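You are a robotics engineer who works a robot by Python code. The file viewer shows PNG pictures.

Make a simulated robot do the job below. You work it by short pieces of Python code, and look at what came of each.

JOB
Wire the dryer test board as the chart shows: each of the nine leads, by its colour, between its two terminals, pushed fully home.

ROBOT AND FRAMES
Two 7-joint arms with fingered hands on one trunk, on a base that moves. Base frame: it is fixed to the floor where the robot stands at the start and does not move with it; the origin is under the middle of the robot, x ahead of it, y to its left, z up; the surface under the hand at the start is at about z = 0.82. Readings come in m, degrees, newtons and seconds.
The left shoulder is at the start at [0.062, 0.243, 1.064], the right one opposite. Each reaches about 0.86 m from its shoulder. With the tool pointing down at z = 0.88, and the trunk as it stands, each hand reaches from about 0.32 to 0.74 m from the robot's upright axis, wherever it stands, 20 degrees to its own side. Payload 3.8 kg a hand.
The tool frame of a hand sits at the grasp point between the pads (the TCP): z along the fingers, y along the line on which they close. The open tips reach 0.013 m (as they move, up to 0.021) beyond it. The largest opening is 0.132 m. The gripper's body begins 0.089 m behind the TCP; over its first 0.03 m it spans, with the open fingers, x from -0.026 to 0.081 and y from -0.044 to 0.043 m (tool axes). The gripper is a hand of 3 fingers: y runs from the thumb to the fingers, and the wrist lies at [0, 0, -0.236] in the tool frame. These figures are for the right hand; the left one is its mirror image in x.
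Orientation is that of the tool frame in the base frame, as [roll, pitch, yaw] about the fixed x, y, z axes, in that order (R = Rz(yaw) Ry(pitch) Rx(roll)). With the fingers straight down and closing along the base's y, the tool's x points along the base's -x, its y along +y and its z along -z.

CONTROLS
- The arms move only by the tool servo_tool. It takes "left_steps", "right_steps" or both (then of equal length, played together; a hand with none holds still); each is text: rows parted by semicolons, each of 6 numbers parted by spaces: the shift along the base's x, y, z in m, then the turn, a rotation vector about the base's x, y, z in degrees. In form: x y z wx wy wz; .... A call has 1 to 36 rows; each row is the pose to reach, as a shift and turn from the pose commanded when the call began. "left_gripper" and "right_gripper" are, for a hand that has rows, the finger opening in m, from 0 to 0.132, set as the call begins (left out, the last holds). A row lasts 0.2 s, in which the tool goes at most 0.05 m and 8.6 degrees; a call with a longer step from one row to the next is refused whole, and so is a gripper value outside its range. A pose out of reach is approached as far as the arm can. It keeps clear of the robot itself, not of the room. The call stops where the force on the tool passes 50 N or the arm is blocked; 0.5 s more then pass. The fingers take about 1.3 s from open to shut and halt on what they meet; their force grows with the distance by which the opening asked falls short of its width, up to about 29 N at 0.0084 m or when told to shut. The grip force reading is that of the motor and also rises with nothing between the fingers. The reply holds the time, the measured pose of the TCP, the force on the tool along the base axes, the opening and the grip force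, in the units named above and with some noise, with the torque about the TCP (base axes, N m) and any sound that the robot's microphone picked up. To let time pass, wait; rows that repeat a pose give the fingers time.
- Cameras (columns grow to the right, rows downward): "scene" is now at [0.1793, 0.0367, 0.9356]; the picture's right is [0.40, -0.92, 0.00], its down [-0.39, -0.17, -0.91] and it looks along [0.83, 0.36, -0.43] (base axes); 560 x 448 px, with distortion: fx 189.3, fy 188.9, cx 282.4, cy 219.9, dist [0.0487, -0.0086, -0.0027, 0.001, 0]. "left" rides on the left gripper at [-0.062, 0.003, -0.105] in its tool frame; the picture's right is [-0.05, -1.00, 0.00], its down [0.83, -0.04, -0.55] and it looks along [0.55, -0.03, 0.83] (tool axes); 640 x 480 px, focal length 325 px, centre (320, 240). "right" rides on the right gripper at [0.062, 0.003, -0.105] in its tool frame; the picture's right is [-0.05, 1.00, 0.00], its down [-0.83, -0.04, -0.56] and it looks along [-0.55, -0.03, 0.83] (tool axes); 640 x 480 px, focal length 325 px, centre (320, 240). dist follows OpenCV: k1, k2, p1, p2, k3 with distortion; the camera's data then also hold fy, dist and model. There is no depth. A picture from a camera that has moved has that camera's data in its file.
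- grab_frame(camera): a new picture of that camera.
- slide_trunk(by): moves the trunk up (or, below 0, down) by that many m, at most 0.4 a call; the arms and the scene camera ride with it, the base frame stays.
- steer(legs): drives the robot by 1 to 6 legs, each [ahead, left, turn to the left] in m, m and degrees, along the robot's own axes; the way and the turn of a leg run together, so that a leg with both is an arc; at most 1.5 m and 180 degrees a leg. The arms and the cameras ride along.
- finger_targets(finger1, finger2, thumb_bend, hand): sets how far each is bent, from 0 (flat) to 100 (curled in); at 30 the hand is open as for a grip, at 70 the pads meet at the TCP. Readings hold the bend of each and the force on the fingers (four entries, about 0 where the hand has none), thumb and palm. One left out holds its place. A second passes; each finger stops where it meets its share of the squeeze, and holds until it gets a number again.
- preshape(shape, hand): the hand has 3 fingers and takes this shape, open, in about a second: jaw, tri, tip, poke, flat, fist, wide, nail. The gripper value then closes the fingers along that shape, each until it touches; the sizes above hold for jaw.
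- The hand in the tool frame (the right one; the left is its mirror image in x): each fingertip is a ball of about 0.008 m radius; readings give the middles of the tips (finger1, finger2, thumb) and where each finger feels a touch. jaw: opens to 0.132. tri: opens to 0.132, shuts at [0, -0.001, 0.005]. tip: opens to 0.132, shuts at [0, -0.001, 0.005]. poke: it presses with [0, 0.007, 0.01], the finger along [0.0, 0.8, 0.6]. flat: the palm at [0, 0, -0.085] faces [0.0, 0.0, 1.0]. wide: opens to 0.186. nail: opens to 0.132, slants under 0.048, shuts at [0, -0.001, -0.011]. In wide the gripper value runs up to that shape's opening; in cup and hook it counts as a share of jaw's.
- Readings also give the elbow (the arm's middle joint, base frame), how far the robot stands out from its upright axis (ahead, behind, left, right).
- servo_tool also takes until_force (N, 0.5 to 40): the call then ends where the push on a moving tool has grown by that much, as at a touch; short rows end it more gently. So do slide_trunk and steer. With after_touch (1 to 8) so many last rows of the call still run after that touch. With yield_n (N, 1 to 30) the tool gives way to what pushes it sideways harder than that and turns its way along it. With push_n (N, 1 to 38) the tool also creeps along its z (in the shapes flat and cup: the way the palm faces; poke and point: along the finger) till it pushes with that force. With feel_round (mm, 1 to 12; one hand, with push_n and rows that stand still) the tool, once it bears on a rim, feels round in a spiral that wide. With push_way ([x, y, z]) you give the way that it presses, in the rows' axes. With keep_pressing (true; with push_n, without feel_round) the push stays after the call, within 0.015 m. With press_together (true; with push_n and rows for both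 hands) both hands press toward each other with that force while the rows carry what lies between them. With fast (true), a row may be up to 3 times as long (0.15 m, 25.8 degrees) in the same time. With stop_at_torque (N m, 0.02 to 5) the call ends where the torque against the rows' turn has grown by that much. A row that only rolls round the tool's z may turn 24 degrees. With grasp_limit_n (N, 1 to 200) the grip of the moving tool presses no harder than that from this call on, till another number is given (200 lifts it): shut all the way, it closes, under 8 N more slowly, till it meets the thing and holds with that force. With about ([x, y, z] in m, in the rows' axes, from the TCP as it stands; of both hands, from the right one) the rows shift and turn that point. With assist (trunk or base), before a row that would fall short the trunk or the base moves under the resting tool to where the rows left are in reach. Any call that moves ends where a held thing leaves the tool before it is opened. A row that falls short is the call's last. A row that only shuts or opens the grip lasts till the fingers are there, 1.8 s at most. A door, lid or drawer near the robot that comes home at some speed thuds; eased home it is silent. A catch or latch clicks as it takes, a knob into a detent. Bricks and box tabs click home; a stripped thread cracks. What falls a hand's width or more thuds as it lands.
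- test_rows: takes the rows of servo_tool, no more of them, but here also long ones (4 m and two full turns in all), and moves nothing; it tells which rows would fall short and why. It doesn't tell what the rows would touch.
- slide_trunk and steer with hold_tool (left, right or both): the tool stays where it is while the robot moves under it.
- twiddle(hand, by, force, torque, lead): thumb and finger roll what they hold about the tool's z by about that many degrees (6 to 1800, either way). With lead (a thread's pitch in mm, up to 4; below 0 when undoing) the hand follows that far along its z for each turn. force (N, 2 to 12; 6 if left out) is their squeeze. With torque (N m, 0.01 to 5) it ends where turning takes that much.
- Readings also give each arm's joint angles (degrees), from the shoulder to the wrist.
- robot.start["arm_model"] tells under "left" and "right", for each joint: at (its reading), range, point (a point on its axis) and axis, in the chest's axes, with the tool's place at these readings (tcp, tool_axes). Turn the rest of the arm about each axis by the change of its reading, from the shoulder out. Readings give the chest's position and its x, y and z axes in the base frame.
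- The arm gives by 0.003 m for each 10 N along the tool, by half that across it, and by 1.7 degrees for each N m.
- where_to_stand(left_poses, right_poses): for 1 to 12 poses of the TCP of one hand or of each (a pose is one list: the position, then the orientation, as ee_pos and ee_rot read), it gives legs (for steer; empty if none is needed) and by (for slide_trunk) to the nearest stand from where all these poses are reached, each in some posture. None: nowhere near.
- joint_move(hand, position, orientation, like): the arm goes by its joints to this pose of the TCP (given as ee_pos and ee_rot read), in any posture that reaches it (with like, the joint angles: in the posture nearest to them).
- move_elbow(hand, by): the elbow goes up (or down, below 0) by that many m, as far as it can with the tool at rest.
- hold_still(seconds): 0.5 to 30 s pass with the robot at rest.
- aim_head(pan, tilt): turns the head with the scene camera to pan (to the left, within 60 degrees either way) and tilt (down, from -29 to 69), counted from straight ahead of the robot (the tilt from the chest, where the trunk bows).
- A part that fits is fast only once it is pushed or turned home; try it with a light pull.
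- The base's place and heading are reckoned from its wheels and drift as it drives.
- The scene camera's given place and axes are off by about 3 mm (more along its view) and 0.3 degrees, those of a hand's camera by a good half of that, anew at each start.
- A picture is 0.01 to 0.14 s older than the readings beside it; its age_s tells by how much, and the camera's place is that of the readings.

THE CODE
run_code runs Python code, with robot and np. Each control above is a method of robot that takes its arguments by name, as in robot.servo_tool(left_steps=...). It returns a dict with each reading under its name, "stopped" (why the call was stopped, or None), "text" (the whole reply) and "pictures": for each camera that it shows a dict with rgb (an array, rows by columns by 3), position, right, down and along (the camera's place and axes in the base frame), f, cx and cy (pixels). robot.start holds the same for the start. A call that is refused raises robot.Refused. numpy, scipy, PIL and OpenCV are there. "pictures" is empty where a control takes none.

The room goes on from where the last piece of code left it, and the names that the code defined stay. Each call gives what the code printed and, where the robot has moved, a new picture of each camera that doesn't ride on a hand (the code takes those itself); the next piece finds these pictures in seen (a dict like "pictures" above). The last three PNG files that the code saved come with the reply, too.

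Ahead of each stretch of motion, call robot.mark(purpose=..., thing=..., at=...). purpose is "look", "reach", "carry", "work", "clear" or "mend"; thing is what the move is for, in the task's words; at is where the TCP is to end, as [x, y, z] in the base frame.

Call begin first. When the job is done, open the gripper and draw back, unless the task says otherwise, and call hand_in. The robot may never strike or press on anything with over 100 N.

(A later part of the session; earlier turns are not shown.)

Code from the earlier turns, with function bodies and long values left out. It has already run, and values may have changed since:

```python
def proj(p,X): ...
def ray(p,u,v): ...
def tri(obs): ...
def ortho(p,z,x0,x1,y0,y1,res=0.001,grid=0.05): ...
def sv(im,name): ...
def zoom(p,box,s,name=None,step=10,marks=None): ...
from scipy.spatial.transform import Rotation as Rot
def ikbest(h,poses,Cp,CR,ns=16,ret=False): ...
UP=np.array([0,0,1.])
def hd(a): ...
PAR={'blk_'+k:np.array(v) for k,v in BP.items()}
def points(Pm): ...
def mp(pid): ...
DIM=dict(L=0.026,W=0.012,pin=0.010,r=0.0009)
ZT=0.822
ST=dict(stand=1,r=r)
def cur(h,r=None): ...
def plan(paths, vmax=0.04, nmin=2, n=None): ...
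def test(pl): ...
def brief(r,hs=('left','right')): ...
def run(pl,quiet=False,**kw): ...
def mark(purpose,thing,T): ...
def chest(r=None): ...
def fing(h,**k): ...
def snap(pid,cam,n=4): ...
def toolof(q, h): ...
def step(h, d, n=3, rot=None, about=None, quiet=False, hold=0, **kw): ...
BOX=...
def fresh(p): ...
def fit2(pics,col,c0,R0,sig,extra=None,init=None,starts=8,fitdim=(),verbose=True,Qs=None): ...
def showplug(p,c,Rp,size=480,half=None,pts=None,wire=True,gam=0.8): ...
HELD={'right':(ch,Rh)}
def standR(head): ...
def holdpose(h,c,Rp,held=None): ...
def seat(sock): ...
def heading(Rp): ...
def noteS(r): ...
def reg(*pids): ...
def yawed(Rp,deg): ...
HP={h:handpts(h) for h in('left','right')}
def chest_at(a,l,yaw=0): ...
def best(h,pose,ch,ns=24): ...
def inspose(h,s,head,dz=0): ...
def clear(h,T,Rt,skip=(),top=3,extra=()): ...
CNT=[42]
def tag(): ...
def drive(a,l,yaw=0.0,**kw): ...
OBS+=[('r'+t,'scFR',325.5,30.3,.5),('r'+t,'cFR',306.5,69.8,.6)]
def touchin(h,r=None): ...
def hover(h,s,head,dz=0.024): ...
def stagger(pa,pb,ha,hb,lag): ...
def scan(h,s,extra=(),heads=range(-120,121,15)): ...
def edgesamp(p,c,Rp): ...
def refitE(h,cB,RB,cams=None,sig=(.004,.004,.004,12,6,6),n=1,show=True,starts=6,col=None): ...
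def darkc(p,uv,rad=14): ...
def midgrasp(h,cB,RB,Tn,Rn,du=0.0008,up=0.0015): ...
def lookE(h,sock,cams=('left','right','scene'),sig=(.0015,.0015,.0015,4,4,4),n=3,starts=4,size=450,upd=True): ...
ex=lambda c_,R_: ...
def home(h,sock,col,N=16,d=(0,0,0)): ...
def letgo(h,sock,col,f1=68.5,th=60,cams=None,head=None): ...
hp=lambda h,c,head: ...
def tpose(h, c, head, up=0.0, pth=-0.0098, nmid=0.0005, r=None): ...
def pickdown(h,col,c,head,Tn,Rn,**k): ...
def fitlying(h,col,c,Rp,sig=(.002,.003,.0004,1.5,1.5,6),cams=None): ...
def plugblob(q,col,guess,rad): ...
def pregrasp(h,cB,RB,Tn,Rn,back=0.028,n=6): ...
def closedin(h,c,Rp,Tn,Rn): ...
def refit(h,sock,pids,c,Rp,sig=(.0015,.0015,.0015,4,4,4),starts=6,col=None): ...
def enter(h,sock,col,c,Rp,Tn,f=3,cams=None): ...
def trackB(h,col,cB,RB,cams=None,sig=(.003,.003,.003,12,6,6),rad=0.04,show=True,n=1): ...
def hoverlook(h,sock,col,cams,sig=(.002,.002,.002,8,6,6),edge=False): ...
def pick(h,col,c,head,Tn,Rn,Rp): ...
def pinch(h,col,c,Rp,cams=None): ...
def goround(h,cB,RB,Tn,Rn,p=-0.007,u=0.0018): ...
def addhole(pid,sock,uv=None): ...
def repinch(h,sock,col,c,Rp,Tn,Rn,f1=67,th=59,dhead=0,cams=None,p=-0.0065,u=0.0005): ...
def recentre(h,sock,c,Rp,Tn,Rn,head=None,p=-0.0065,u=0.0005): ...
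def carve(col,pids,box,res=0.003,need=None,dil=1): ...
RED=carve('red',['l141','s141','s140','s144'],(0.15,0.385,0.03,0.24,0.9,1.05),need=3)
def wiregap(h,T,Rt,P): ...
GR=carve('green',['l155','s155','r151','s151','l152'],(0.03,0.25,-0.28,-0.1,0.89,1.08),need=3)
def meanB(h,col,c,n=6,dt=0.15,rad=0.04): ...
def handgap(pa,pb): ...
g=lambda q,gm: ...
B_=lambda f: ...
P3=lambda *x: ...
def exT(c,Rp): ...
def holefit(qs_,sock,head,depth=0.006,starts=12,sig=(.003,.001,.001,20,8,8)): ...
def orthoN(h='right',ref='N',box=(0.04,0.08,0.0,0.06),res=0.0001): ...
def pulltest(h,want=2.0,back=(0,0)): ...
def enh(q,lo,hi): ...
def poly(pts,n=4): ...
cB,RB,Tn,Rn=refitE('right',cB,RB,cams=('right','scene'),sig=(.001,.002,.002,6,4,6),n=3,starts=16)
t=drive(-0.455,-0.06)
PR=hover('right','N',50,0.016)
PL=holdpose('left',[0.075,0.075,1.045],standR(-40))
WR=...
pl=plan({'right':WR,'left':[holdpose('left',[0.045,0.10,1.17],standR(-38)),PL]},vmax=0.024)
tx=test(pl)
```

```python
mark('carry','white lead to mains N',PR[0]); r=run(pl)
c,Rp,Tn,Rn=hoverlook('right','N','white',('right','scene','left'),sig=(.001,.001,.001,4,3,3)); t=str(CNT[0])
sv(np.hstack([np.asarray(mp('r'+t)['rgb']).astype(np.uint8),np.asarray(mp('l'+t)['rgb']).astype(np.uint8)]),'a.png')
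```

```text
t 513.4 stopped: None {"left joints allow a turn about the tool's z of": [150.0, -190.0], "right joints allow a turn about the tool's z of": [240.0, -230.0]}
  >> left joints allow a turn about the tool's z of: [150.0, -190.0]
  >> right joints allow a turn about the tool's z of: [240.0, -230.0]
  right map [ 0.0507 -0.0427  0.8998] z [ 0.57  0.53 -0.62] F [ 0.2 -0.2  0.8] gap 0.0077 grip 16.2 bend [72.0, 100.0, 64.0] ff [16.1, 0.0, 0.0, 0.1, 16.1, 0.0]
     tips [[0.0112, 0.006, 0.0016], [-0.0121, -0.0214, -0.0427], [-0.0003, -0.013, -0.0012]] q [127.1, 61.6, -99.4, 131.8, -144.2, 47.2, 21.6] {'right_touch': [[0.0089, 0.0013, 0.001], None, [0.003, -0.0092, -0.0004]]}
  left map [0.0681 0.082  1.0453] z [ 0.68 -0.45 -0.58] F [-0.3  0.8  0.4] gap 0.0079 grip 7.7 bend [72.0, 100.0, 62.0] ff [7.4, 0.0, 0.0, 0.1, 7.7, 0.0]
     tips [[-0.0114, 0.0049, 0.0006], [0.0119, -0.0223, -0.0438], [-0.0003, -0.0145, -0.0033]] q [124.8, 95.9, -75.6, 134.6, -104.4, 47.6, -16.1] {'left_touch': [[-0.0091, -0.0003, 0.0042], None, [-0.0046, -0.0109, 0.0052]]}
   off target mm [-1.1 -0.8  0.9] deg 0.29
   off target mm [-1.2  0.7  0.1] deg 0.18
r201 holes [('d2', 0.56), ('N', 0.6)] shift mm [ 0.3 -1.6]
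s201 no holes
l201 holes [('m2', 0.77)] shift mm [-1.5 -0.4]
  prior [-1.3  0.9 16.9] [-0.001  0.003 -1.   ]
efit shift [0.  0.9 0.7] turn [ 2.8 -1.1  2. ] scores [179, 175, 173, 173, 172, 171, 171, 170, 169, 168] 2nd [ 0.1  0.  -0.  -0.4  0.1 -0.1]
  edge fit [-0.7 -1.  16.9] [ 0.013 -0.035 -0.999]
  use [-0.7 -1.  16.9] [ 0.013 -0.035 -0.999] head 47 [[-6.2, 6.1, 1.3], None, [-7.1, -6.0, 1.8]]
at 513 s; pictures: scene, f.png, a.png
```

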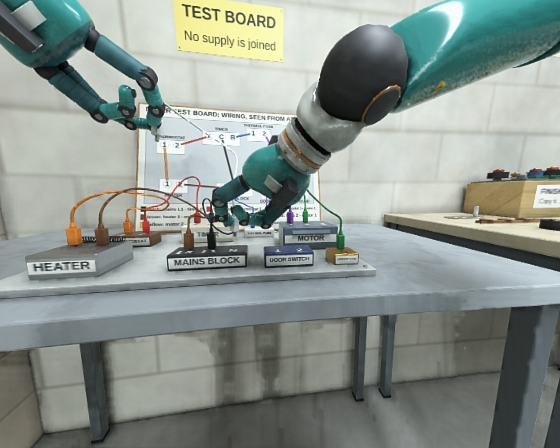

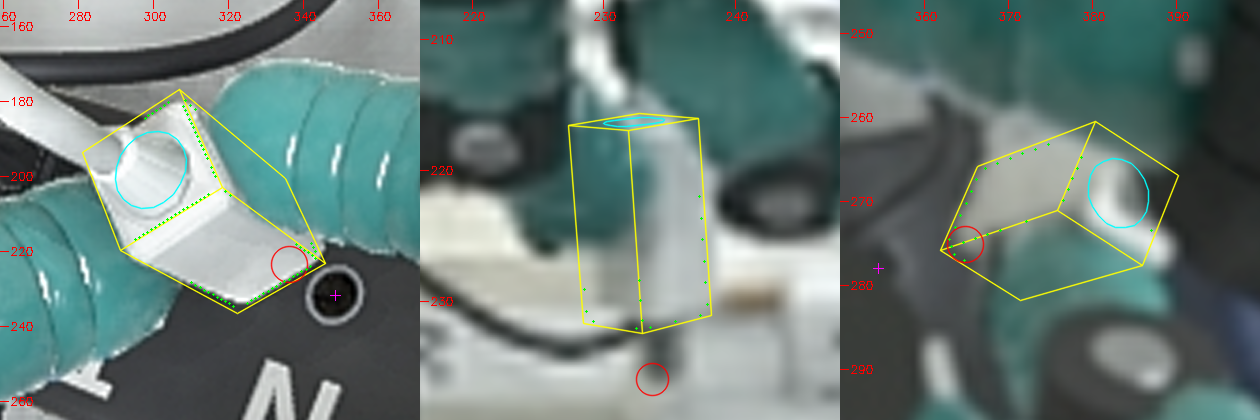

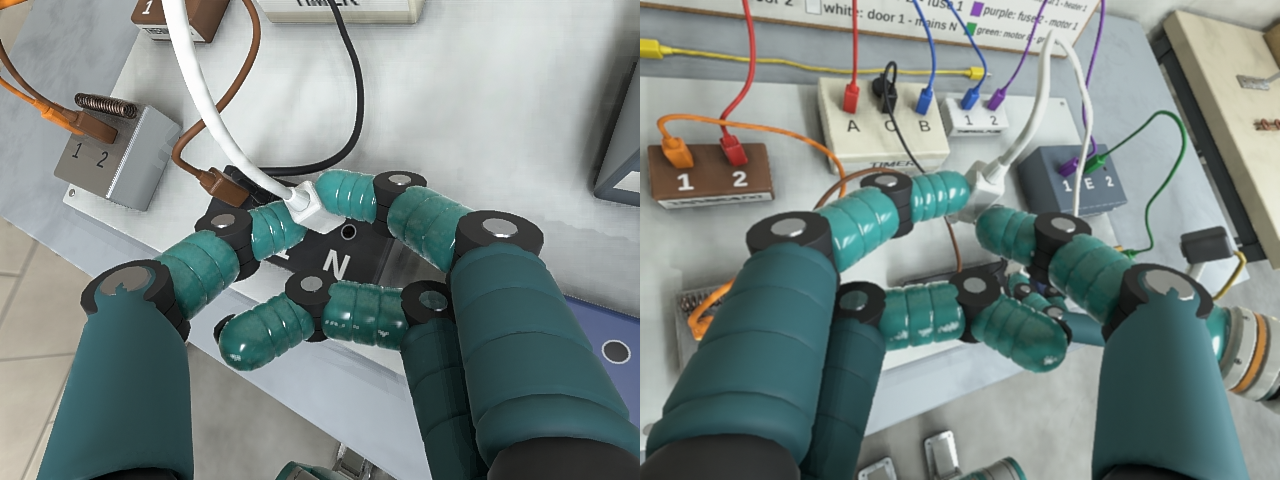

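```python
qr=fresh(mp('r201')); print([(o[1],round(o[2],1),round(o[3],1)) for o in OBS if o[0]=='r201'],{s:proj(qr,points(PAR)[s]).round(1) for s in('N','d1','d2')})
```

```text
[('d2', np.float64(616.0), np.float64(350.7)), ('N', np.float64(348.4), np.float64(231.7))] {'N': array([348.4, 231.7]), 'd1': array([500.4, 308.7]), 'd2': array([615.9, 350.6])}
at 513 s; pictures: none, as the robot has not moved
```

```python
c,Rp,Tn,Rn=enter('right','N','white',c+[0,0.0003,0],Rp,Tn,cams=('right','scene')); print(noteS(ST['r']))
```

```text
align mm [  0.7   0.7 -13.9] tilt [ 2.   0.8 -0. ]
went down 7.6 stopped in row 7 (ri [-0.7 -0.3 -0.2] [15.4, 0.0, 0.0, 0.0, 15.9, 0.0] [[0.0118, 0.0055, 0.001], [-0.0121, -0.0214, -0.0427], [-0.0003, -0.013, -0.0012]]
r202 no holes
s202 no holes
efit shift [ 0.7 -0.5 -0.3] turn [-0.5 -0.8 -1.6] scores [176, 176, 174, 173] 2nd [-0.   0.   0.  -0.1  0.   0. ]
  tip-hole mm [-1.2 -0.7 -5.6] prior [-0.3 -1.4 -4.9] axis [-0.036  0.004 -0.999] head 47.9
[[-6.8, 6.3, 0.5], None, [-7.2, -6.0, 2.1]] [('door/f2m', 4), ('mains/f1', 8), ('plug_L1/th', 17)]
["stopped in row 7 (right hand): the force on the tool changed by as much as was asked; the commanded pose now lies on the row's line, as far along as the tool got"]
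at 517 s; pictures: scene, f.png
```

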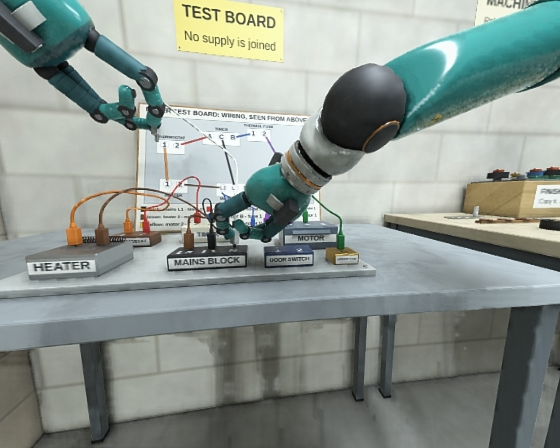

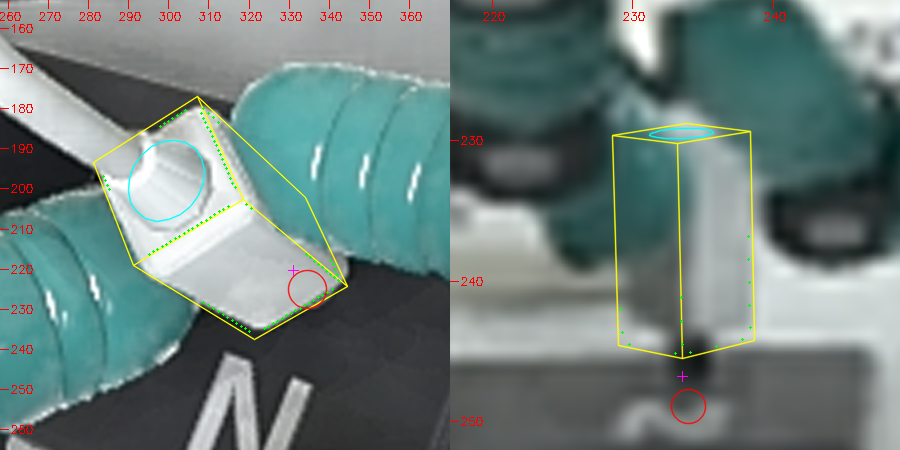

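```python
ok=home('right','N','white')
if ok:
    mark('work','light pull on white plug in mains N',cur('right')[0]+[0,0,0.006]); ok=pulltest('right'); print(ok)
    if ok: c,Rp=letgo('right','N','white',f1=66,th=60,cams=('right','scene'))
else:
    c,Rp,Tn,Rn=lookE('right','N',cams=('right','scene'),sig=(.002,.002,.002,6,6,6),starts=8,n=1); print(touchin('right'),clear('right',Tn,Rn))
```

```text
push 16 down 8.3 z [ 0.0527 -0.0418  0.8689] F [-0.6 -0.3 10.6] [19.0, 0.0, 0.0, 0.0, 18.2, 0.0] [0.0117, 0.0051, 0.0] [0.0, -0.0151, -0.0014] None ['heard: snap']
[[-6.7, 5.9, 2.0], None, [-7.5, -6.1, 0.8]]
pull [[-0.6, -0.3, 10.6], (np.float64(8.8), [1.9, 1.7, 2.3], []), (np.float64(3.7), [-0.4, 1.4, 0.2], []), (np.float64(2.0), [-0.1, 0.3, -2.3], [])] rose 3.6
True
t 523.3 stopped: None {}
  right map [ 0.0511 -0.0419  0.8742] z [ 0.56  0.56 -0.62] F [ 1.1 -0.6 -0.8] gap 0.0208 grip 0.1 bend [66.0, 100.0, 61.0] ff [0.0, 0.0, 0.1, 0.0, 0.1, 0.0]
     tips [[0.0117, 0.0154, 0.0054], [-0.0121, -0.0214, -0.0427], [-0.0005, -0.0192, -0.0014]] q [120.6, 61.2, -97.6, 130.7, -149.2, 46.1, 22.2] {}
r203 no holes
s203 no holes
efit shift [-3.3  3.6  3.6] turn [-2.6  1.9 -2.1] scores [354, 352, 352, 352, 352, 351, 351, 267] 2nd [ 2.5 -0.8 -1.9  0.6 -1.7  0.2]
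tip-hole [ 0.1 -4.  -6.7] head 50 [[1.7, 16.7, -0.7], [-25.4, -31.3, 33.9], [-6.2, -19.7, -2.7]]
at 523 s; pictures: scene, c.png
```

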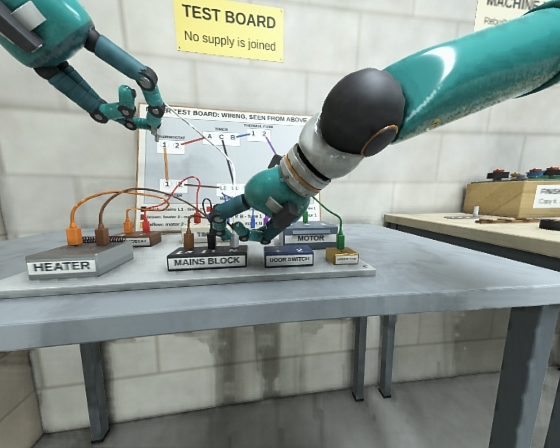

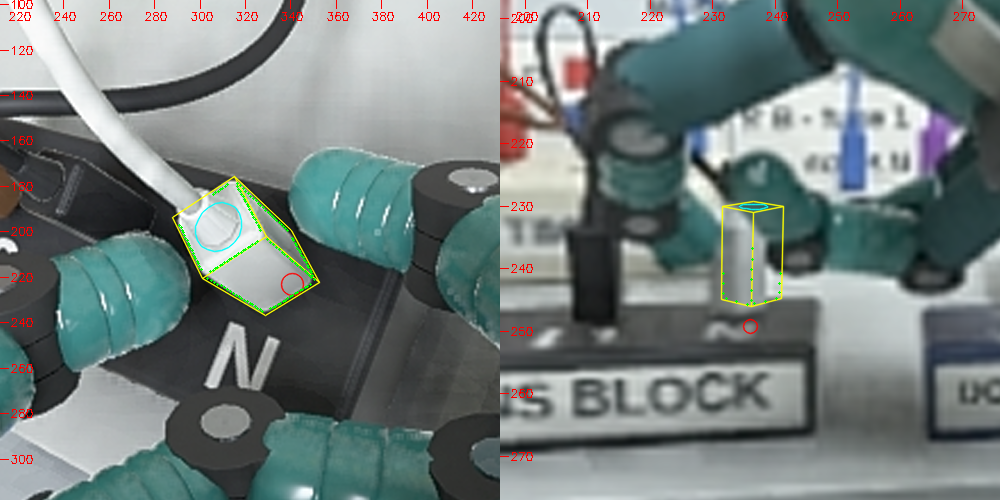

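```python
YL=np.array([0.333,0.243,ZT+0.0053]); YR=np.array([0.333,-0.114,ZT+0.0053])
rr={'left_fingertips':[[-0.0124,0.0154,0.006],[0.0121,-0.0214,-0.0427],[0,-0.0183,-0.0018]],'right_fingertips':[[0.0124,0.0154,0.006],[-0.0121,-0.0214,-0.0427],[0.0002,-0.0183,-0.0018]]}
for nm_,cy,hp_ in(('L',YL,90),('R',YR,270)):
    for h in('left','right'):
        for rev in(0,180):
            K=tpose(h,cy,hp_+rev,pth=-0.004,r=rr); print(nm_,h,'rev' if rev else 'nor',clear(h,*K,top=4,skip=('table',)),K[1][:,2].round(2))
PU=carve('purple',['r166','s167','s151','l201','l200','s200'],(0.12,0.385,-0.22,-0.03,0.885,1.06),need=4,dil=1); BL=carve('blue',['r166','s167','l201','l200','r168'],(0.2,0.385,-0.1,0.05,0.885,1.03),need=4,dil=1)
for nm_,W_ in(('purple',PU),('blue',BL)):
    print(nm_,len(W_))
    for z in np.arange(0.9,1.05,0.018):
        m=np.abs(W_[:,2]-z)<0.002
        if m.any(): P_=W_[m]; P_=P_[np.argsort(P_[:,0])]; print(round(z,3),P_[0].round(3),P_[-1].round(3))
print(set(HP['right'][2]))
```

```text
L left nor [('board/thm', -7), ('chart/f1p', 4), ('thermo/thp', 56), ('plug_s1/thp', 64)] [ 0.08  0.58 -0.81]
L left rev [('chart/thp', -10), ('board/f1', 9), ('thermo/f1p', 79), ('plug_s1/f1p', 91)] [-0.08 -0.58 -0.81]
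L right nor [('chart/wrist', -21), ('board/f1', 9), ('timer/cam', 33), ('plug_tA/cam', 54)] [-0.08  0.58 -0.81]
L right rev [('board/thm', -6), ('chart/f1p', 4), ('thermo/thp', 75), ('plug_s1/thp', 92)] [ 0.08 -0.58 -0.81]
R left nor [('chart/wrist', -21), ('board/f1', 9), ('plug_f2/f1p', 17), ('fuse/f1m', 22)] [-0.08 -0.58 -0.81]
R left rev [('board/thm', -7), ('chart/f1p', 4), ('fuse/thm', 19), ('plug_f2/thm', 33)] [ 0.08  0.58 -0.81]
R right nor [('board/thm', -7), ('fuse/thp', -1), ('chart/f1p', 4), ('plug_f1/thp', 6)] [ 0.08 -0.58 -0.81]
R right rev [('chart/wrist', -21), ('board/f1', 9), ('fuse/f1m', 23), ('plug_f2/f1p', 30)] [-0.08  0.58 -0.81]
purple 494
0.9 [ 0.144 -0.145  0.9  ] [ 0.165 -0.154  0.9  ]
0.936 [ 0.147 -0.142  0.936] [ 0.276 -0.103  0.936]
0.954 [ 0.27  -0.097  0.954] [ 0.285 -0.103  0.954]
0.972 [ 0.276 -0.097  0.972] [ 0.279 -0.097  0.972]
blue 249
0.9 [0.23  0.005 0.9  ] [0.245 0.008 0.9  ]
0.936 [0.251 0.008 0.936] [0.257 0.008 0.936]
{'f2m', 'thm', 'th', 'cam', 'f1', 'palm', 'f2', 'lamp', 'f1p', 'wrist', 'f2p', 'thp', 'f1m'}
at 523 s; pictures: none, as the robot has not moved
```

```python
qa,qb=fresh(mp('s167')),fresh(mp('s151'))
sv(np.hstack([zoom(qa,(195,95,235,135),8),zoom(qb,(110,85,150,125),8),zoom(qa,(350,100,390,140),8),zoom(qb,(295,95,335,135),8)]),'a.png')
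q68=fresh(mp('r168')); ql1=fresh(mp('l201'))
sv(np.vstack([ortho(q,ZT+0.005,0.27,0.42,-0.2,0.34,res=0.0005,grid=0.05) for q in(q68,ql1,fresh(mp('r166')))]),'b.png')
```

```text
at 523 s; pictures: a.png, b.png
```

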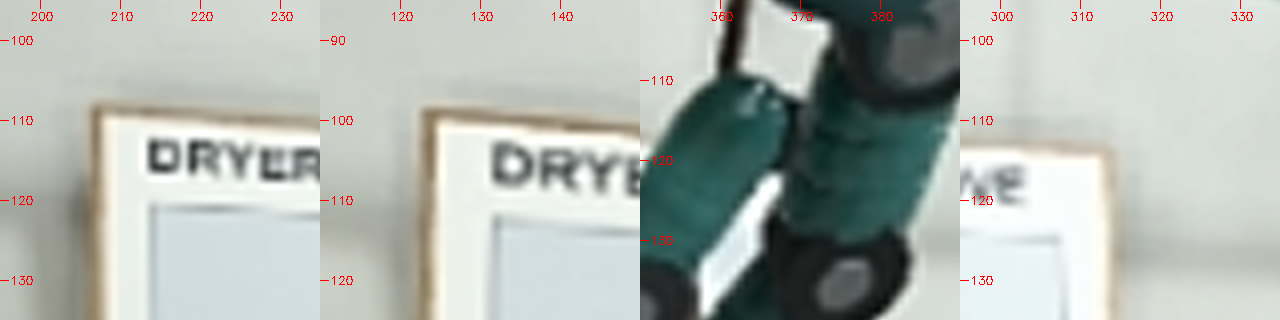

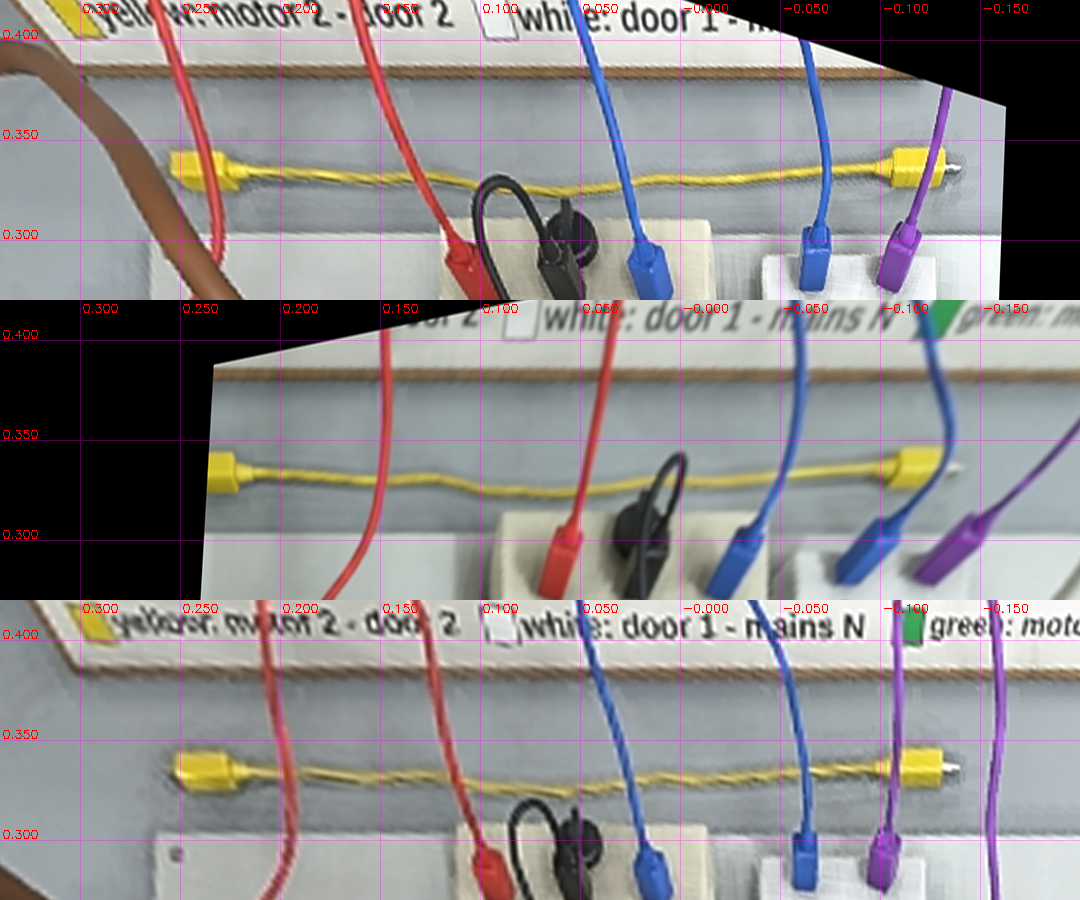

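```python
print('top left',tri([(qa,206.7,108.2),(qb,123.0,98.5)]))
print('inner top left',tri([(qa,213.7,120.5),(qb,131.6,111.8)]))
qc=fresh(mp('s197')); 
sv(np.hstack([zoom(qc,(355,105,395,145),8),zoom(qb,(295,95,335,135),8)]),'a.png')
print('top right',tri([(qc,370.8,117.8),(qb,314.3,113.8)]))
# assume l=0.305 / -0.305 and intersect
for q,u,v,l_ in((qb,123.0,98.5,0.305),(qa,206.7,108.2,0.305),(qb,314.3,113.8,-0.305)):
    o,d=ray(q,u,v); print((o+d*(l_-o[1])/d[1]).round(3))
```

```text
top left (array([0.4862457 , 0.30324087, 1.2387057 ]), [array([-0.01, -0.1 ]), array([0.03, 0.12])])
inner top left (array([0.48095962, 0.28159461, 1.20048336]), [array([-0.03, -0.38]), array([0.11, 0.43])])
top right (array([ 0.48800518, -0.30738664,  1.23903448]), [array([ 0.16, -0.54]), array([-0.09,  0.59])])
[0.489 0.305 1.24 ]
[0.495 0.305 1.242]
[ 0.479 -0.305  1.238]
at 523 s; pictures: a.png
```

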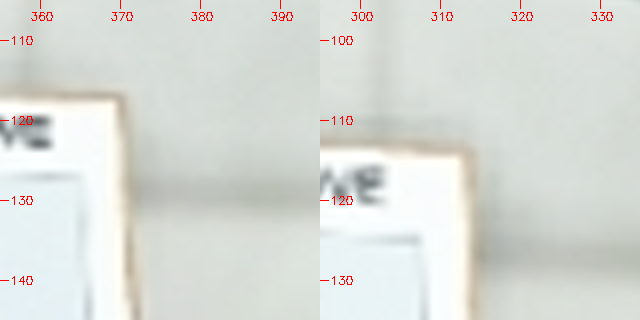

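```python
BOX.pop('chart',None)
_clear0=clear
def chartgap(h,T,Rt):
    X,rad,nm=HP[h]; W=X@Rt.T+T; n=np.array([-0.969,0,0.247]); d=(W-[0.382,0,0.827])@n; e=np.maximum(np.abs(W[:,1])-0.305,0); e2=np.maximum(W[:,2]-1.24,0)
    sd=np.where((e>0)|(e2>0),np.sqrt(np.maximum(d,0)**2+e**2+e2**2),d)-rad; i=sd.argmin(); return 'chart/'+nm[i],round(float(sd[i])*1e3)
def clear(h,T,Rt,skip=(),top=3,extra=()):
    return sorted(_clear0(h,T,Rt,skip,top,extra)+[chartgap(h,T,Rt)],key=lambda kv:kv[1])[:top]
YL=np.array([0.333,0.240,ZT+0.0053]); YR=np.array([0.334,-0.116,ZT+0.0053])
REDW=RED[RED[:,2]>0.905][::2]
for nm_,cy,hp_ in(('L',YL,90),('R',YR,270)):
    for h in('left','right'):
        for rev in(0,180):
            K=tpose(h,cy,hp_+rev,pth=-0.004 if rev else -0.008,r=rr); print(nm_,h,'rev' if rev else 'nor',clear(h,*K,top=4,skip=('table',)),'red',wiregap(h,*K,REDW),'pu',wiregap(h,*K,PU))
print(RED.min(0),RED.max(0))
```

```text
L left nor [('board/thm', -7), ('chart/f1p', 14), ('thermo/thp', 56), ('timer/palm', 62)] red (-34, 'wrist') pu (153, 'wrist')
L left rev [('chart/thp', -6), ('board/f1', 9), ('thermo/f1p', 78), ('plug_s1/f1p', 89)] red (101, 'f2m') pu (327, 'f2m')
L right nor [('chart/thp', -6), ('board/f1', 9), ('timer/cam', 31), ('plug_tA/cam', 51)] red (-5, 'wrist') pu (164, 'wrist')
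L right rev [('board/thm', -7), ('chart/f1p', 14), ('thermo/thp', 73), ('plug_s1/thp', 90)] red (109, 'f2m') pu (332, 'f2m')
R left nor [('chart/thp', -7), ('board/f1', 10), ('plug_f2/f1p', 19), ('fuse/f1m', 23)] red (46, 'wrist') pu (14, 'f2')
R left rev [('board/thm', -6), ('chart/f1p', 13), ('fuse/thm', 21), ('plug_f2/thm', 35)] red (191, 'f2m') pu (13, 'f1p')
R right nor [('board/thm', -6), ('fuse/thp', 0), ('plug_f1/thp', 6), ('wire_f1/thp', 10)] red (25, 'wrist') pu (-2, 'f1p')
R right rev [('chart/thp', -7), ('board/f1', 10), ('fuse/f1m', 24), ('plug_f2/f1p', 32)] red (193, 'f2m') pu (26, 'f2')
[0.15  0.069 0.9  ] [0.384 0.174 0.993]
at 523 s; pictures: none, as the robot has not moved
```

```python
Xh,rad,nm=HP['right']; nm=np.array(nm)
for k in ('th','thm','thp','f1','f1m','f1p','f2','f2m','f2p','cam','lamp','palm','wrist'):
    m=nm==k; print(k,m.sum(),Xh[m][[0,-1]].round(3).tolist(),rad[m][[0,-1]])
def vpose(h,c,head,yaw=0,tilt=0,roll=0,pth=-0.008,up=0.0,r=rr):
    # variant of the table pose: yaw about the vertical, tilt (positive = more upright), roll about the plug axis; the tips' middle stays
    T0,R0=tpose(h,c,head,pth=pth,r=r); t=np.array(r[h+'_fingertips'])[[0,2]]; mid=T0+R0@t.mean(0); p=hd(head); n=np.cross(UP,p)
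    Q=Rot.from_rotvec(UP*np.radians(yaw)).as_matrix()@Rot.from_rotvec(n*np.radians(tilt)).as_matrix()@Rot.from_rotvec(p*np.radians(roll)).as_matrix(); Rt=Q@R0; T=mid-Rt@t.mean(0)
    z0=(t@R0.T+T0)[:,2]; z1=(t@Rt.T+T)[:,2]; T=T+[0,0,(z0-z1).max()+up]; return T,Rt,((t@Rt.T+T)[:,2]-up-z0)*1e3
res=[]
for yaw in range(-30,31,10):
    for tilt in(0,8,16):
        for roll in(-10,-5,0,5,10):
            T,Rt,dz=vpose('right',YL,90,yaw,tilt,roll); cl=clear('right',T,Rt,top=2,skip=('table',)); res.append((min(cl[0][1],wiregap('right',T,Rt,REDW)[0]),yaw,tilt,roll,cl,wiregap('right',T,Rt,REDW),dz.round(1).tolist(),Rt[:,2].round(2).tolist()))
for x in sorted(res,key=lambda x:-x[0])[:14]: print(x)
```

```text
th 4 [[0.0, -0.014, -0.002], [0.0, -0.033, -0.017]] [0.0084 0.01  ]
thm 4 [[0.0, -0.033, -0.017], [0.0, -0.047, -0.047]] [0.012 0.014]
thp 4 [[0.0, -0.047, -0.047], [0.0, -0.03, -0.09]] [0.015 0.016]
f1 4 [[0.012, 0.006, 0.002], [0.012, 0.025, -0.015]] [0.0075 0.01  ]
f1m 4 [[0.012, 0.025, -0.015], [0.012, 0.04, -0.047]] [0.011 0.013]
f1p 4 [[0.012, 0.04, -0.047], [0.012, 0.03, -0.09]] [0.014 0.015]
f2 4 [[-0.012, -0.021, -0.043], [-0.012, -0.002, -0.029]] [0.008 0.011]
f2m 4 [[-0.012, -0.002, -0.029], [-0.012, 0.029, -0.043]] [0.011 0.013]
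f2p 4 [[-0.012, 0.029, -0.043], [-0.012, 0.03, -0.09]] [0.013 0.015]
cam 3 [[0.066, 0.003, -0.106], [0.08, 0.003, -0.128]] [0.013 0.013]
lamp 3 [[-0.04, 0.0, -0.106], [-0.045, 0.0, -0.14]] [0.011 0.011]
palm 45 [[-0.013, -0.044, -0.089], [0.014, 0.044, -0.138]] [0.001 0.001]
wrist 4 [[0.0, 0.0, -0.165], [0.0, 0.0, -0.24]] [0.038 0.05 ]
(5, 0, 16, -10, [('chart/thp', 5), ('board/f1', 8)], (6, 'cam'), [0.0, 8.1], [0.06, 0.34, -0.94])
(4, -30, 16, -10, [('board/f1m', 10), ('chart/thm', 22)], (4, 'cam'), [0.0, 8.1], [0.22, 0.26, -0.94])
(2, -30, 16, -5, [('board/f1', 11), ('chart/thm', 21)], (2, 'cam'), [0.0, 5.1], [0.16, 0.3, -0.94])
(1, -30, 16, 0, [('board/f1', 12), ('chart/thp', 18)], (1, 'cam'), [0.0, 2.1], [0.1, 0.34, -0.94])
(1, 0, 16, -5, [('chart/thp', 1), ('board/f1', 9)], (6, 'cam'), [0.0, 5.1], [-0.01, 0.34, -0.94])
(0, -10, 8, 5, [('chart/thp', 0), ('board/f1', 12)], (4, 'wrist'), [2.0, 0.0], [-0.07, 0.49, -0.87])
(0, 0, 8, -5, [('chart/thp', 0), ('board/f1', 9)], (1, 'wrist'), [0.0, 4.2], [-0.01, 0.47, -0.88])
(0, 10, 16, -10, [('chart/thp', 0), ('board/f1m', 9)], (15, 'cam'), [0.0, 8.1], [-0.0, 0.34, -0.94])
(-1, -30, 16, 5, [('board/f1', 14), ('chart/thp', 16)], (-1, 'cam'), [0.9, 0.0], [0.04, 0.37, -0.93])
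(-2, -20, 8, 10, [('chart/thp', 6), ('board/f1', 15)], (-2, 'wrist'), [5.1, 0.0], [-0.05, 0.52, -0.85])
(-2, -10, 16, 5, [('chart/thp', 0), ('board/f1', 12)], (-2, 'cam'), [0.9, 0.0], [-0.09, 0.36, -0.93])
(-2, 10, 8, -10, [('chart/thp', -2), ('board/f1m', 8)], (1, 'wrist'), [0.0, 7.2], [-0.02, 0.47, -0.88])
(-3, -10, 0, 10, [('chart/thp', -3), ('board/f1', 15)], (2, 'wrist'), [6.2, 0.0], [-0.12, 0.61, -0.78])
(-3, -10, 8, 0, [('chart/thp', 3), ('board/f1', 10)], (-3, 'wrist'), [0.0, 1.1], [-0.0, 0.47, -0.88])
at 523 s; pictures: none, as the robot has not moved
```

```python
for h,cy,hh in(('right',YR,90),('left',YL,270),('left',YR,90),('right',YL,270)):
    res=[]
    for yaw in range(-30,31,10):
        for tilt in(0,8,16):
            for roll in(-10,-5,0,5,10):
                T,Rt,dz=vpose(h,cy,hh,yaw,tilt,roll,pth=-0.003); cl=clear(h,T,Rt,top=2,skip=('table',)); wg=min(wiregap(h,T,Rt,PU[::2])[0],wiregap(h,T,Rt,REDW[::2])[0])
                if dz.max()<3.2: res.append((min(cl[0][1],wg,10)-abs(yaw)*0.1,yaw,tilt,roll,cl,wg,dz.round(1).tolist(),Rt[:,2].round(2).tolist()))
    print(h,cy)
    for x in sorted(res,key=lambda x:-x[0])[:5]: print('  ',x)
```

```text
right [ 0.334  -0.116   0.8273]
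   (8.0, -20, 8, 0, [('chart/thp', 10), ('board/f1', 11)], 27, [0.0, 1.1], [0.08, 0.47, -0.88])
   (7.0, -30, 0, 0, [('board/f1m', 11), ('plug_f2/f1p', 17)], 24, [0.0, 0.0], [0.22, 0.55, -0.81])
   (7.0, -30, 0, 5, [('board/f1', 13), ('chart/thp', 17)], 29, [3.1, 0.0], [0.16, 0.58, -0.8])
   (7.0, -30, 8, 0, [('board/f1', 12), ('chart/thp', 18)], 24, [0.0, 1.1], [0.16, 0.45, -0.88])
   (7.0, -30, 8, 5, [('board/f1', 14), ('chart/thp', 16)], 26, [2.0, 0.0], [0.1, 0.48, -0.87])
left [0.333  0.24   0.8273]
   (8.0, 20, 8, 0, [('board/f1', 10), ('chart/thp', 11)], 89, [0.0, 1.1], [0.08, -0.47, -0.88])
   (8.0, 20, 16, 0, [('chart/thp', 10), ('board/f1', 11)], 80, [0.0, 2.1], [0.04, -0.35, -0.94])
   (7.0, 20, 0, 0, [('board/f1', 9), ('chart/thp', 10)], 97, [0.0, 0.0], [0.12, -0.58, -0.81])
   (7.0, 30, 0, -5, [('board/f1', 13), ('chart/thp', 18)], 93, [3.1, 0.0], [0.16, -0.58, -0.8])
   (7.0, 30, 0, 0, [('board/f1', 10), ('chart/thm', 20)], 91, [0.0, 0.0], [0.22, -0.55, -0.81])
left [ 0.334  -0.116   0.8273]
   (-1.0, 0, 16, 0, [('board/thm', -1), ('chart/f1p', 14)], 0, [0.0, 2.1], [0.08, 0.34, -0.94])
   (-2.0, -10, 16, 0, [('board/thm', -1), ('fuse/thm', 9)], 5, [0.0, 2.1], [0.14, 0.32, -0.94])
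   (-2.0, 0, 0, 5, [('board/thm', -2), ('chart/f1p', 8)], 11, [0.0, 3.1], [0.01, 0.58, -0.81])
   (-3.0, -20, 16, 0, [('board/thm', -1), ('fuse/thm', 2)], 4, [0.0, 2.1], [0.19, 0.29, -0.94])
   (-3.0, -10, 0, 5, [('board/thm', -2), ('chart/f1p', 12)], 15, [0.0, 3.1], [0.11, 0.57, -0.81])
right [0.333  0.24   0.8273]
   (1.0, -20, 0, -5, [('board/thm', 3), ('chart/f1p', 6)], 105, [0.0, 3.1], [-0.19, -0.55, -0.81])
   (0.0, -30, 0, 5, [('chart/cam', 3), ('board/thm', 6)], 102, [3.1, 0.0], [-0.16, -0.58, -0.8])
   (0.0, -20, 16, 0, [('board/thm', 2), ('chart/cam', 8)], 87, [0.0, 2.1], [-0.04, -0.35, -0.94])
   (-1.0, -20, 8, 0, [('board/thm', 1), ('chart/cam', 8)], 97, [0.0, 1.1], [-0.08, -0.47, -0.88])
   (-1.0, -10, 16, 0, [('board/thm', 0), ('chart/f1p', 15)], 84, [0.0, 2.1], [0.02, -0.35, -0.94])
at 523 s; pictures: none, as the robot has not moved
```

```python
KY=vpose('right',YR,90,-20,8,0,pth=-0.003)[:2]; print(KY[0],KY[1].round(2), 'rot from now',Rot.from_matrix(KY[1]@cur('right')[1].T).as_rotvec(degrees=True).round())
for D in(0.24,0.27,0.30):
    for bl in(0.0,-0.06,-0.12):
        ch=chest_at(-D,bl); Q,ok,marg,el=ikbest('right',[KY],*ch,ns=80,ret=True)
        o=[]
        for sg in(1,-1):
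            m=ok&(Q[:,5]*sg>0)
            if m.any(): i=np.where(m)[0][marg[m].argmax()]; o.append((int(marg[i]),Q[i].round().astype(int).tolist(),el[i].round(2).tolist()))
        print(D,bl,o)
print(ST['r']['stands out'],ST['r']['trunk travel left (down, up)'])
```

```text
[ 0.33797074 -0.11151723  0.8357116 ] [[-0.73 -0.68  0.08]
 [-0.57  0.68  0.47]
 [-0.37  0.3  -0.88]] rot from now [  51.   92. -123.]
0.24 0.0 [(51, [102, 65, -75, 92, -73, 59, 93], [0.11, -0.43, 1.08]), (51, [103, 65, -76, 92, 107, -59, -87], [0.11, -0.43, 1.08])]
0.24 -0.06 [(53, [102, 57, -72, 91, -79, 61, 101], [0.13, -0.45, 1.06]), (53, [103, 57, -74, 91, 102, -60, -79], [0.13, -0.45, 1.07])]
0.24 -0.12 [(57, [107, 49, -77, 87, -80, 58, 107], [0.15, -0.47, 1.07]), (56, [111, 50, -82, 87, 104, -55, -74], [0.15, -0.47, 1.09])]
0.27 0.0 [(59, [111, 62, -87, 83, -63, 55, 85], [0.09, -0.41, 1.11]), (51, [100, 61, -71, 83, 106, -63, -91], [0.09, -0.41, 1.06])]
0.27 -0.06 [(59, [111, 55, -85, 82, -68, 55, 93], [0.11, -0.43, 1.1]), (55, [106, 54, -77, 82, 107, -59, -85], [0.11, -0.43, 1.08])]
0.27 -0.12 [(56, [114, 47, -86, 78, -70, 54, 98], [0.13, -0.45, 1.1]), (55, [108, 46, -77, 78, 103, -60, -80], [0.13, -0.45, 1.07])]
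0.3 0.0 [(57, [112, 58, -90, 74, -59, 57, 79], [0.07, -0.38, 1.1]), (48, [101, 56, -69, 73, 107, -67, -96], [0.07, -0.39, 1.06])]
0.3 -0.06 [(57, [112, 51, -87, 72, -64, 57, 86], [0.09, -0.41, 1.09]), (52, [107, 50, -76, 72, 109, -62, -91], [0.09, -0.41, 1.07])]
0.3 -0.12 [(54, [115, 43, -89, 68, -63, 55, 90], [0.1, -0.42, 1.1]), (54, [110, 42, -79, 67, 108, -60, -87], [0.1, -0.43, 1.07])]
[0.547, 0.28, 0.58, 0.463] [-0.363, 0.118]
at 523 s; pictures: none, as the robot has not moved
```

```python
for D in(0.34,0.37,0.40,0.42):
    ch=chest_at(-D,-0.09); print(D,best('right',KY,ch,60),best('right',inspose('right','m2',70),ch),best('left',inspose('left','d2',12),ch,40))
TR,RR=cur('right'); GRW=GR[(GR[:,2]>0.895)&(GR[:,0]>0.04)&(GR[:,0]<0.2)][::3]
base=[(TR+np.r_[-hd(50)[:2]*0.012,0.005],RR),hp('right',[0.032,-0.065,0.905],56)]
V={'a':base+[hp('right',[0.012,-0.12,0.945],72),hp('right',[0.005,-0.21,0.975],88),hp('right',[0.04,-0.30,0.99],98)],
   'b':base+[hp('right',[0.015,-0.11,0.945],80),hp('right',[0.008,-0.21,0.975],95),hp('right',[0.04,-0.30,0.99],100)]}
for k,W_ in V.items():
    p_=plan({'right':W_},vmax=0.033)['right']; print(k,len(p_),test({'right':p_}).split('\n')[0]); print([clear('right',*p,top=1)[0] for p in p_][:7],[wiregap('right',*p,GRW)[0] for p in p_])
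t=tag(); snap('l'+t,'left',4); snap('s'+t,'scene',4); ql,qs=reg('l'+t,'s'+t); Tn,Rn=toolof(ql,'left'); cA,RA=Tn+Rn@HELD['left'][0],Rn@HELD['left'][1]
sv(np.hstack([zoom(enh(ql,60,240),(290,150,390,240),8,step=5),zoom(enh(qs,60,250),(140,112,176,148),20,step=5)]),'c.png'); print(cA)
```

```text
0.34 (51, [111, 39, -81, 53, -64, 63, 80], 1.08) (15, [80, 92, -59, 129, -90, 27, -68], 1.1) (19, [149, 5, -104, 115, -98, 96, 95], 1.22)
0.37 None (22, [61, 79, -32, 122, -91, 43, -73], 1.02) (20, [147, 7, -106, 112, -101, 95, 90], 1.21)
0.4 None (29, [59, 68, -22, 115, -94, 54, -78], 0.97) (21, [145, 10, -107, 109, -104, 94, 86], 1.21)
0.42 None (34, [59, 60, -16, 110, -97, 62, -81], 0.93) (22, [144, 11, -108, 107, -106, 93, 83], 1.2)
a 12 every row is in reach
[('plug_N/th', 2), ('plug_N/f1', 18), ('wire_N/f1', 40), ('wire_G/f1p', 68), ('wire_G/f2m', 61), ('wire_G/f2m', 61), ('wire_G/f1m', 67)] [16, 20, 34, 41, 39, 43, 56, 65, 75, 91, 104, 111]
b 13 every row is in reach
[('plug_N/th', 2), ('plug_N/f1', 19), ('wire_N/f1', 39), ('wire_N/f1', 54), ('wire_G/f2p', 68), ('wire_G/f2m', 61), ('wire_G/f2m', 58)] [16, 20, 33, 38, 30, 28, 34, 49, 63, 73, 89, 103, 110]
l204 holes [('m2', 0.78)] shift mm [-1.1 -0.3]
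s204 no holes
[0.07417448 0.0751696  1.04605318]
at 523 s; pictures: scene, c.png
```

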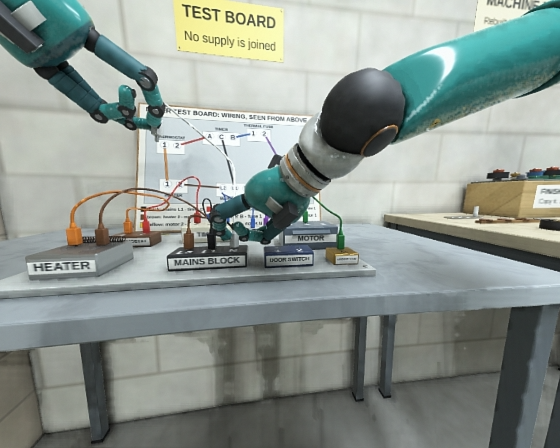

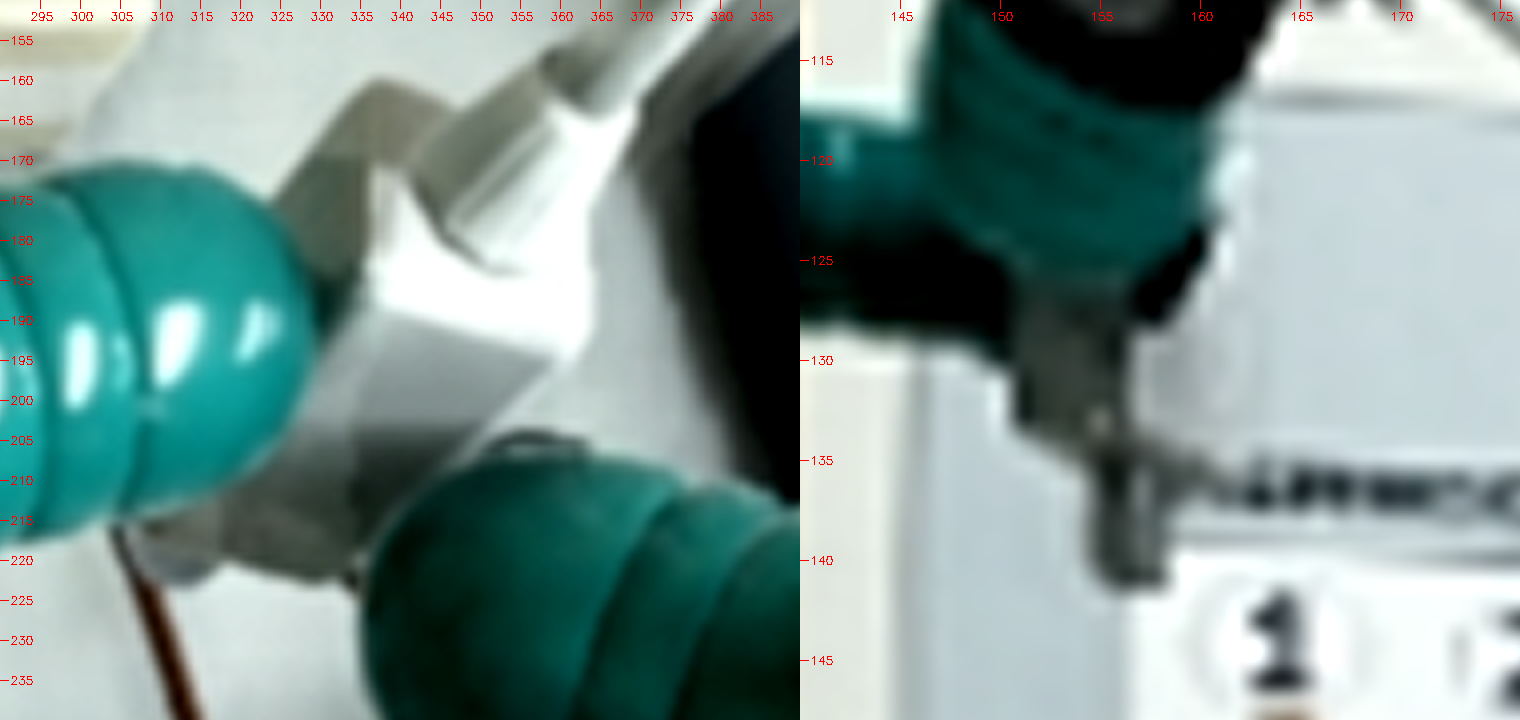

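```python
Ql=np.vstack([poly([(324.5,174.3),(331,166),(335,161.2),(338,160),(346,163)]),poly([(363.6,178),(363.8,188),(363,192.5),(360.5,195),(351,202.8)]),poly([(332,222.3),(328,222.7),(318,220.3)])])
tch=np.array([ST['r']['left_touch'][k] for k in(0,2)])
def exA(c,Rp):
    ball=c+Rp[:,0]*(DIM['L']/2+DIM['pin']-0.0022); P_=(tch@Rn.T+Tn-c)@Rp*1e3
    return np.r_[(proj(ql,ball)-[312.3,218.2])/0.7,(proj(qs,ball)-[156.4,139.6])/2.5,(P_[0,1]+6)/1.0]
cA,RA=fit2([ql],'white',cA+RA[:,2]*-0.004,yawed(RA,20),(.003,.003,.004,20,8,8),Qs=[Ql],extra=exA,starts=12); HELD['left']=(Rn.T@(cA-Tn),Rn.T@RA); print(cA,heading(RA),RA[:,0].round(3),touchin('left'))
sv(np.hstack([showplug(ql,cA,RA,500,half=50,gam=1.3),showplug(qs,cA,RA,500,half=25,pts=np.array(ST['r']['left_fingertips'])@Rn.T+Tn)]),'c.png')
```

```text
white shift [-0.9 -1.  -0.4] turn [-0.9 -7.9 -2.2] sd [0.9 0.4 0.5] [1.9 0.9 0.9] n [(43, 43)] rms 0.37 {}
[0.07791902 0.07342063 1.04690117] -18.637760335201612 [-0.12   0.082 -0.989] [[-3.1, -6.8, 3.4], None, [-3.2, 5.4, 4.8]]
at 523 s; pictures: c.png
```

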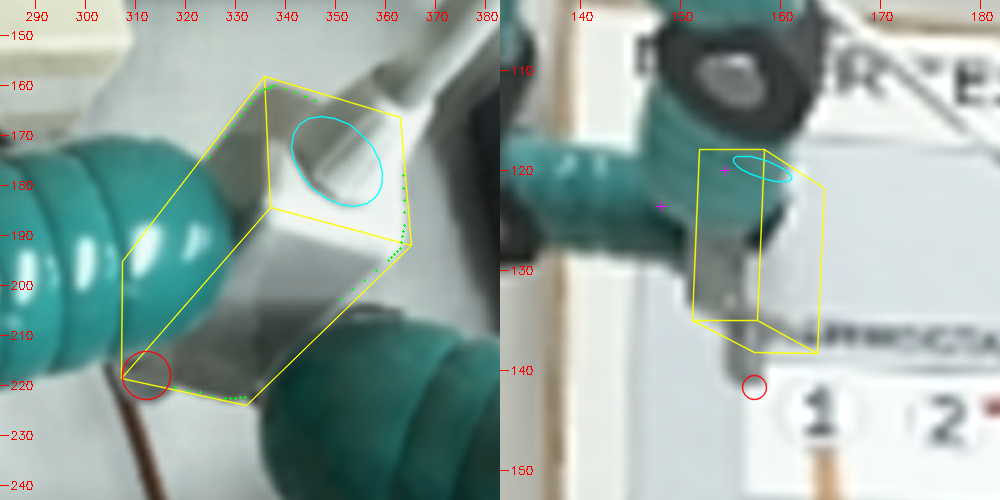

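```python
pR=plan({'right':V['a']},vmax=0.033)['right']
NW=np.array([[0.0554+0.15*max(0,z-0.92),-0.036,z] for z in np.arange(0.885,1.02,0.005)])
for hl in(-10,0,10): P_=holdpose('left',seat('d1'),standR(hl)); print(hl,clear('left',*P_,top=3),best('left',P_,chest(),40),wiregap('left',*P_,NW))
PL=hover('left','d1',0,0.016)
WL=[holdpose('left',[0.045,0.0,1.04],standR(-12)),holdpose('left',[0.025,-0.08,0.995],standR(-4)),(PL[0]+[-0.008,-0.002,0.04],PL[1]),PL]
pL=plan({'left':WL},vmax=0.022)['left']; print([wiregap('left',*p,NW)[0] for p in pL])
pl=stagger(pR,pL,'right','left',4); tx=test(pl); print(len(pR),len(pL),tx); print([handgap(a,b) for a,b in zip(pl['left'],pl['right'])])
```

```text
-10 [('door/th', 7), ('mains/f1m', 8), ('plug_N/f1m', 19)] (0, [146, 31, -127, 134, -163, 75, 78], 1.22) (27, 'f1m')
0 [('door/th', 7), ('mains/f1m', 11), ('board/f2m', 23)] (11, [140, 29, -117, 131, -152, 86, 74], 1.18) (35, 'f1m')
10 [('door/th', 7), ('mains/f1m', 14), ('board/f2m', 25)] (18, [142, 22, -115, 126, -140, 91, 80], 1.19) (42, 'f1m')
[95, 86, 72, 59, 49, 43, 35, 35, 41, 46, 46, 46, 43, 38, 36, 34]
12 16 left hand would fall short: row 9, 10, 11, 12 (row 9: joint 4, 6 at its end (1 is at the shoulder); short by 0.011 m and 1.0 degrees; another posture of the arm reaches the last pose; with assist the robot looks for a place from which the rows are in reach)
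left fingertips at the last pose, as now bent (base frame): [[0.439, 0.16, 0.903], [0.39, 0.132, 0.914], [0.43, 0.139, 0.903]]
right fingertips at the last pose, as now bent (base frame): [[0.48, -0.041, 0.992], [0.44, -0.086, 1.016], [0.444, -0.046, 0.998]]
[151, 151, 156, 173, 185, 195, 202, 210, 217, 224, 223, 214, 195, 178, 163, 153, 148, 151, 155, 158]
at 523 s; pictures: scene
```

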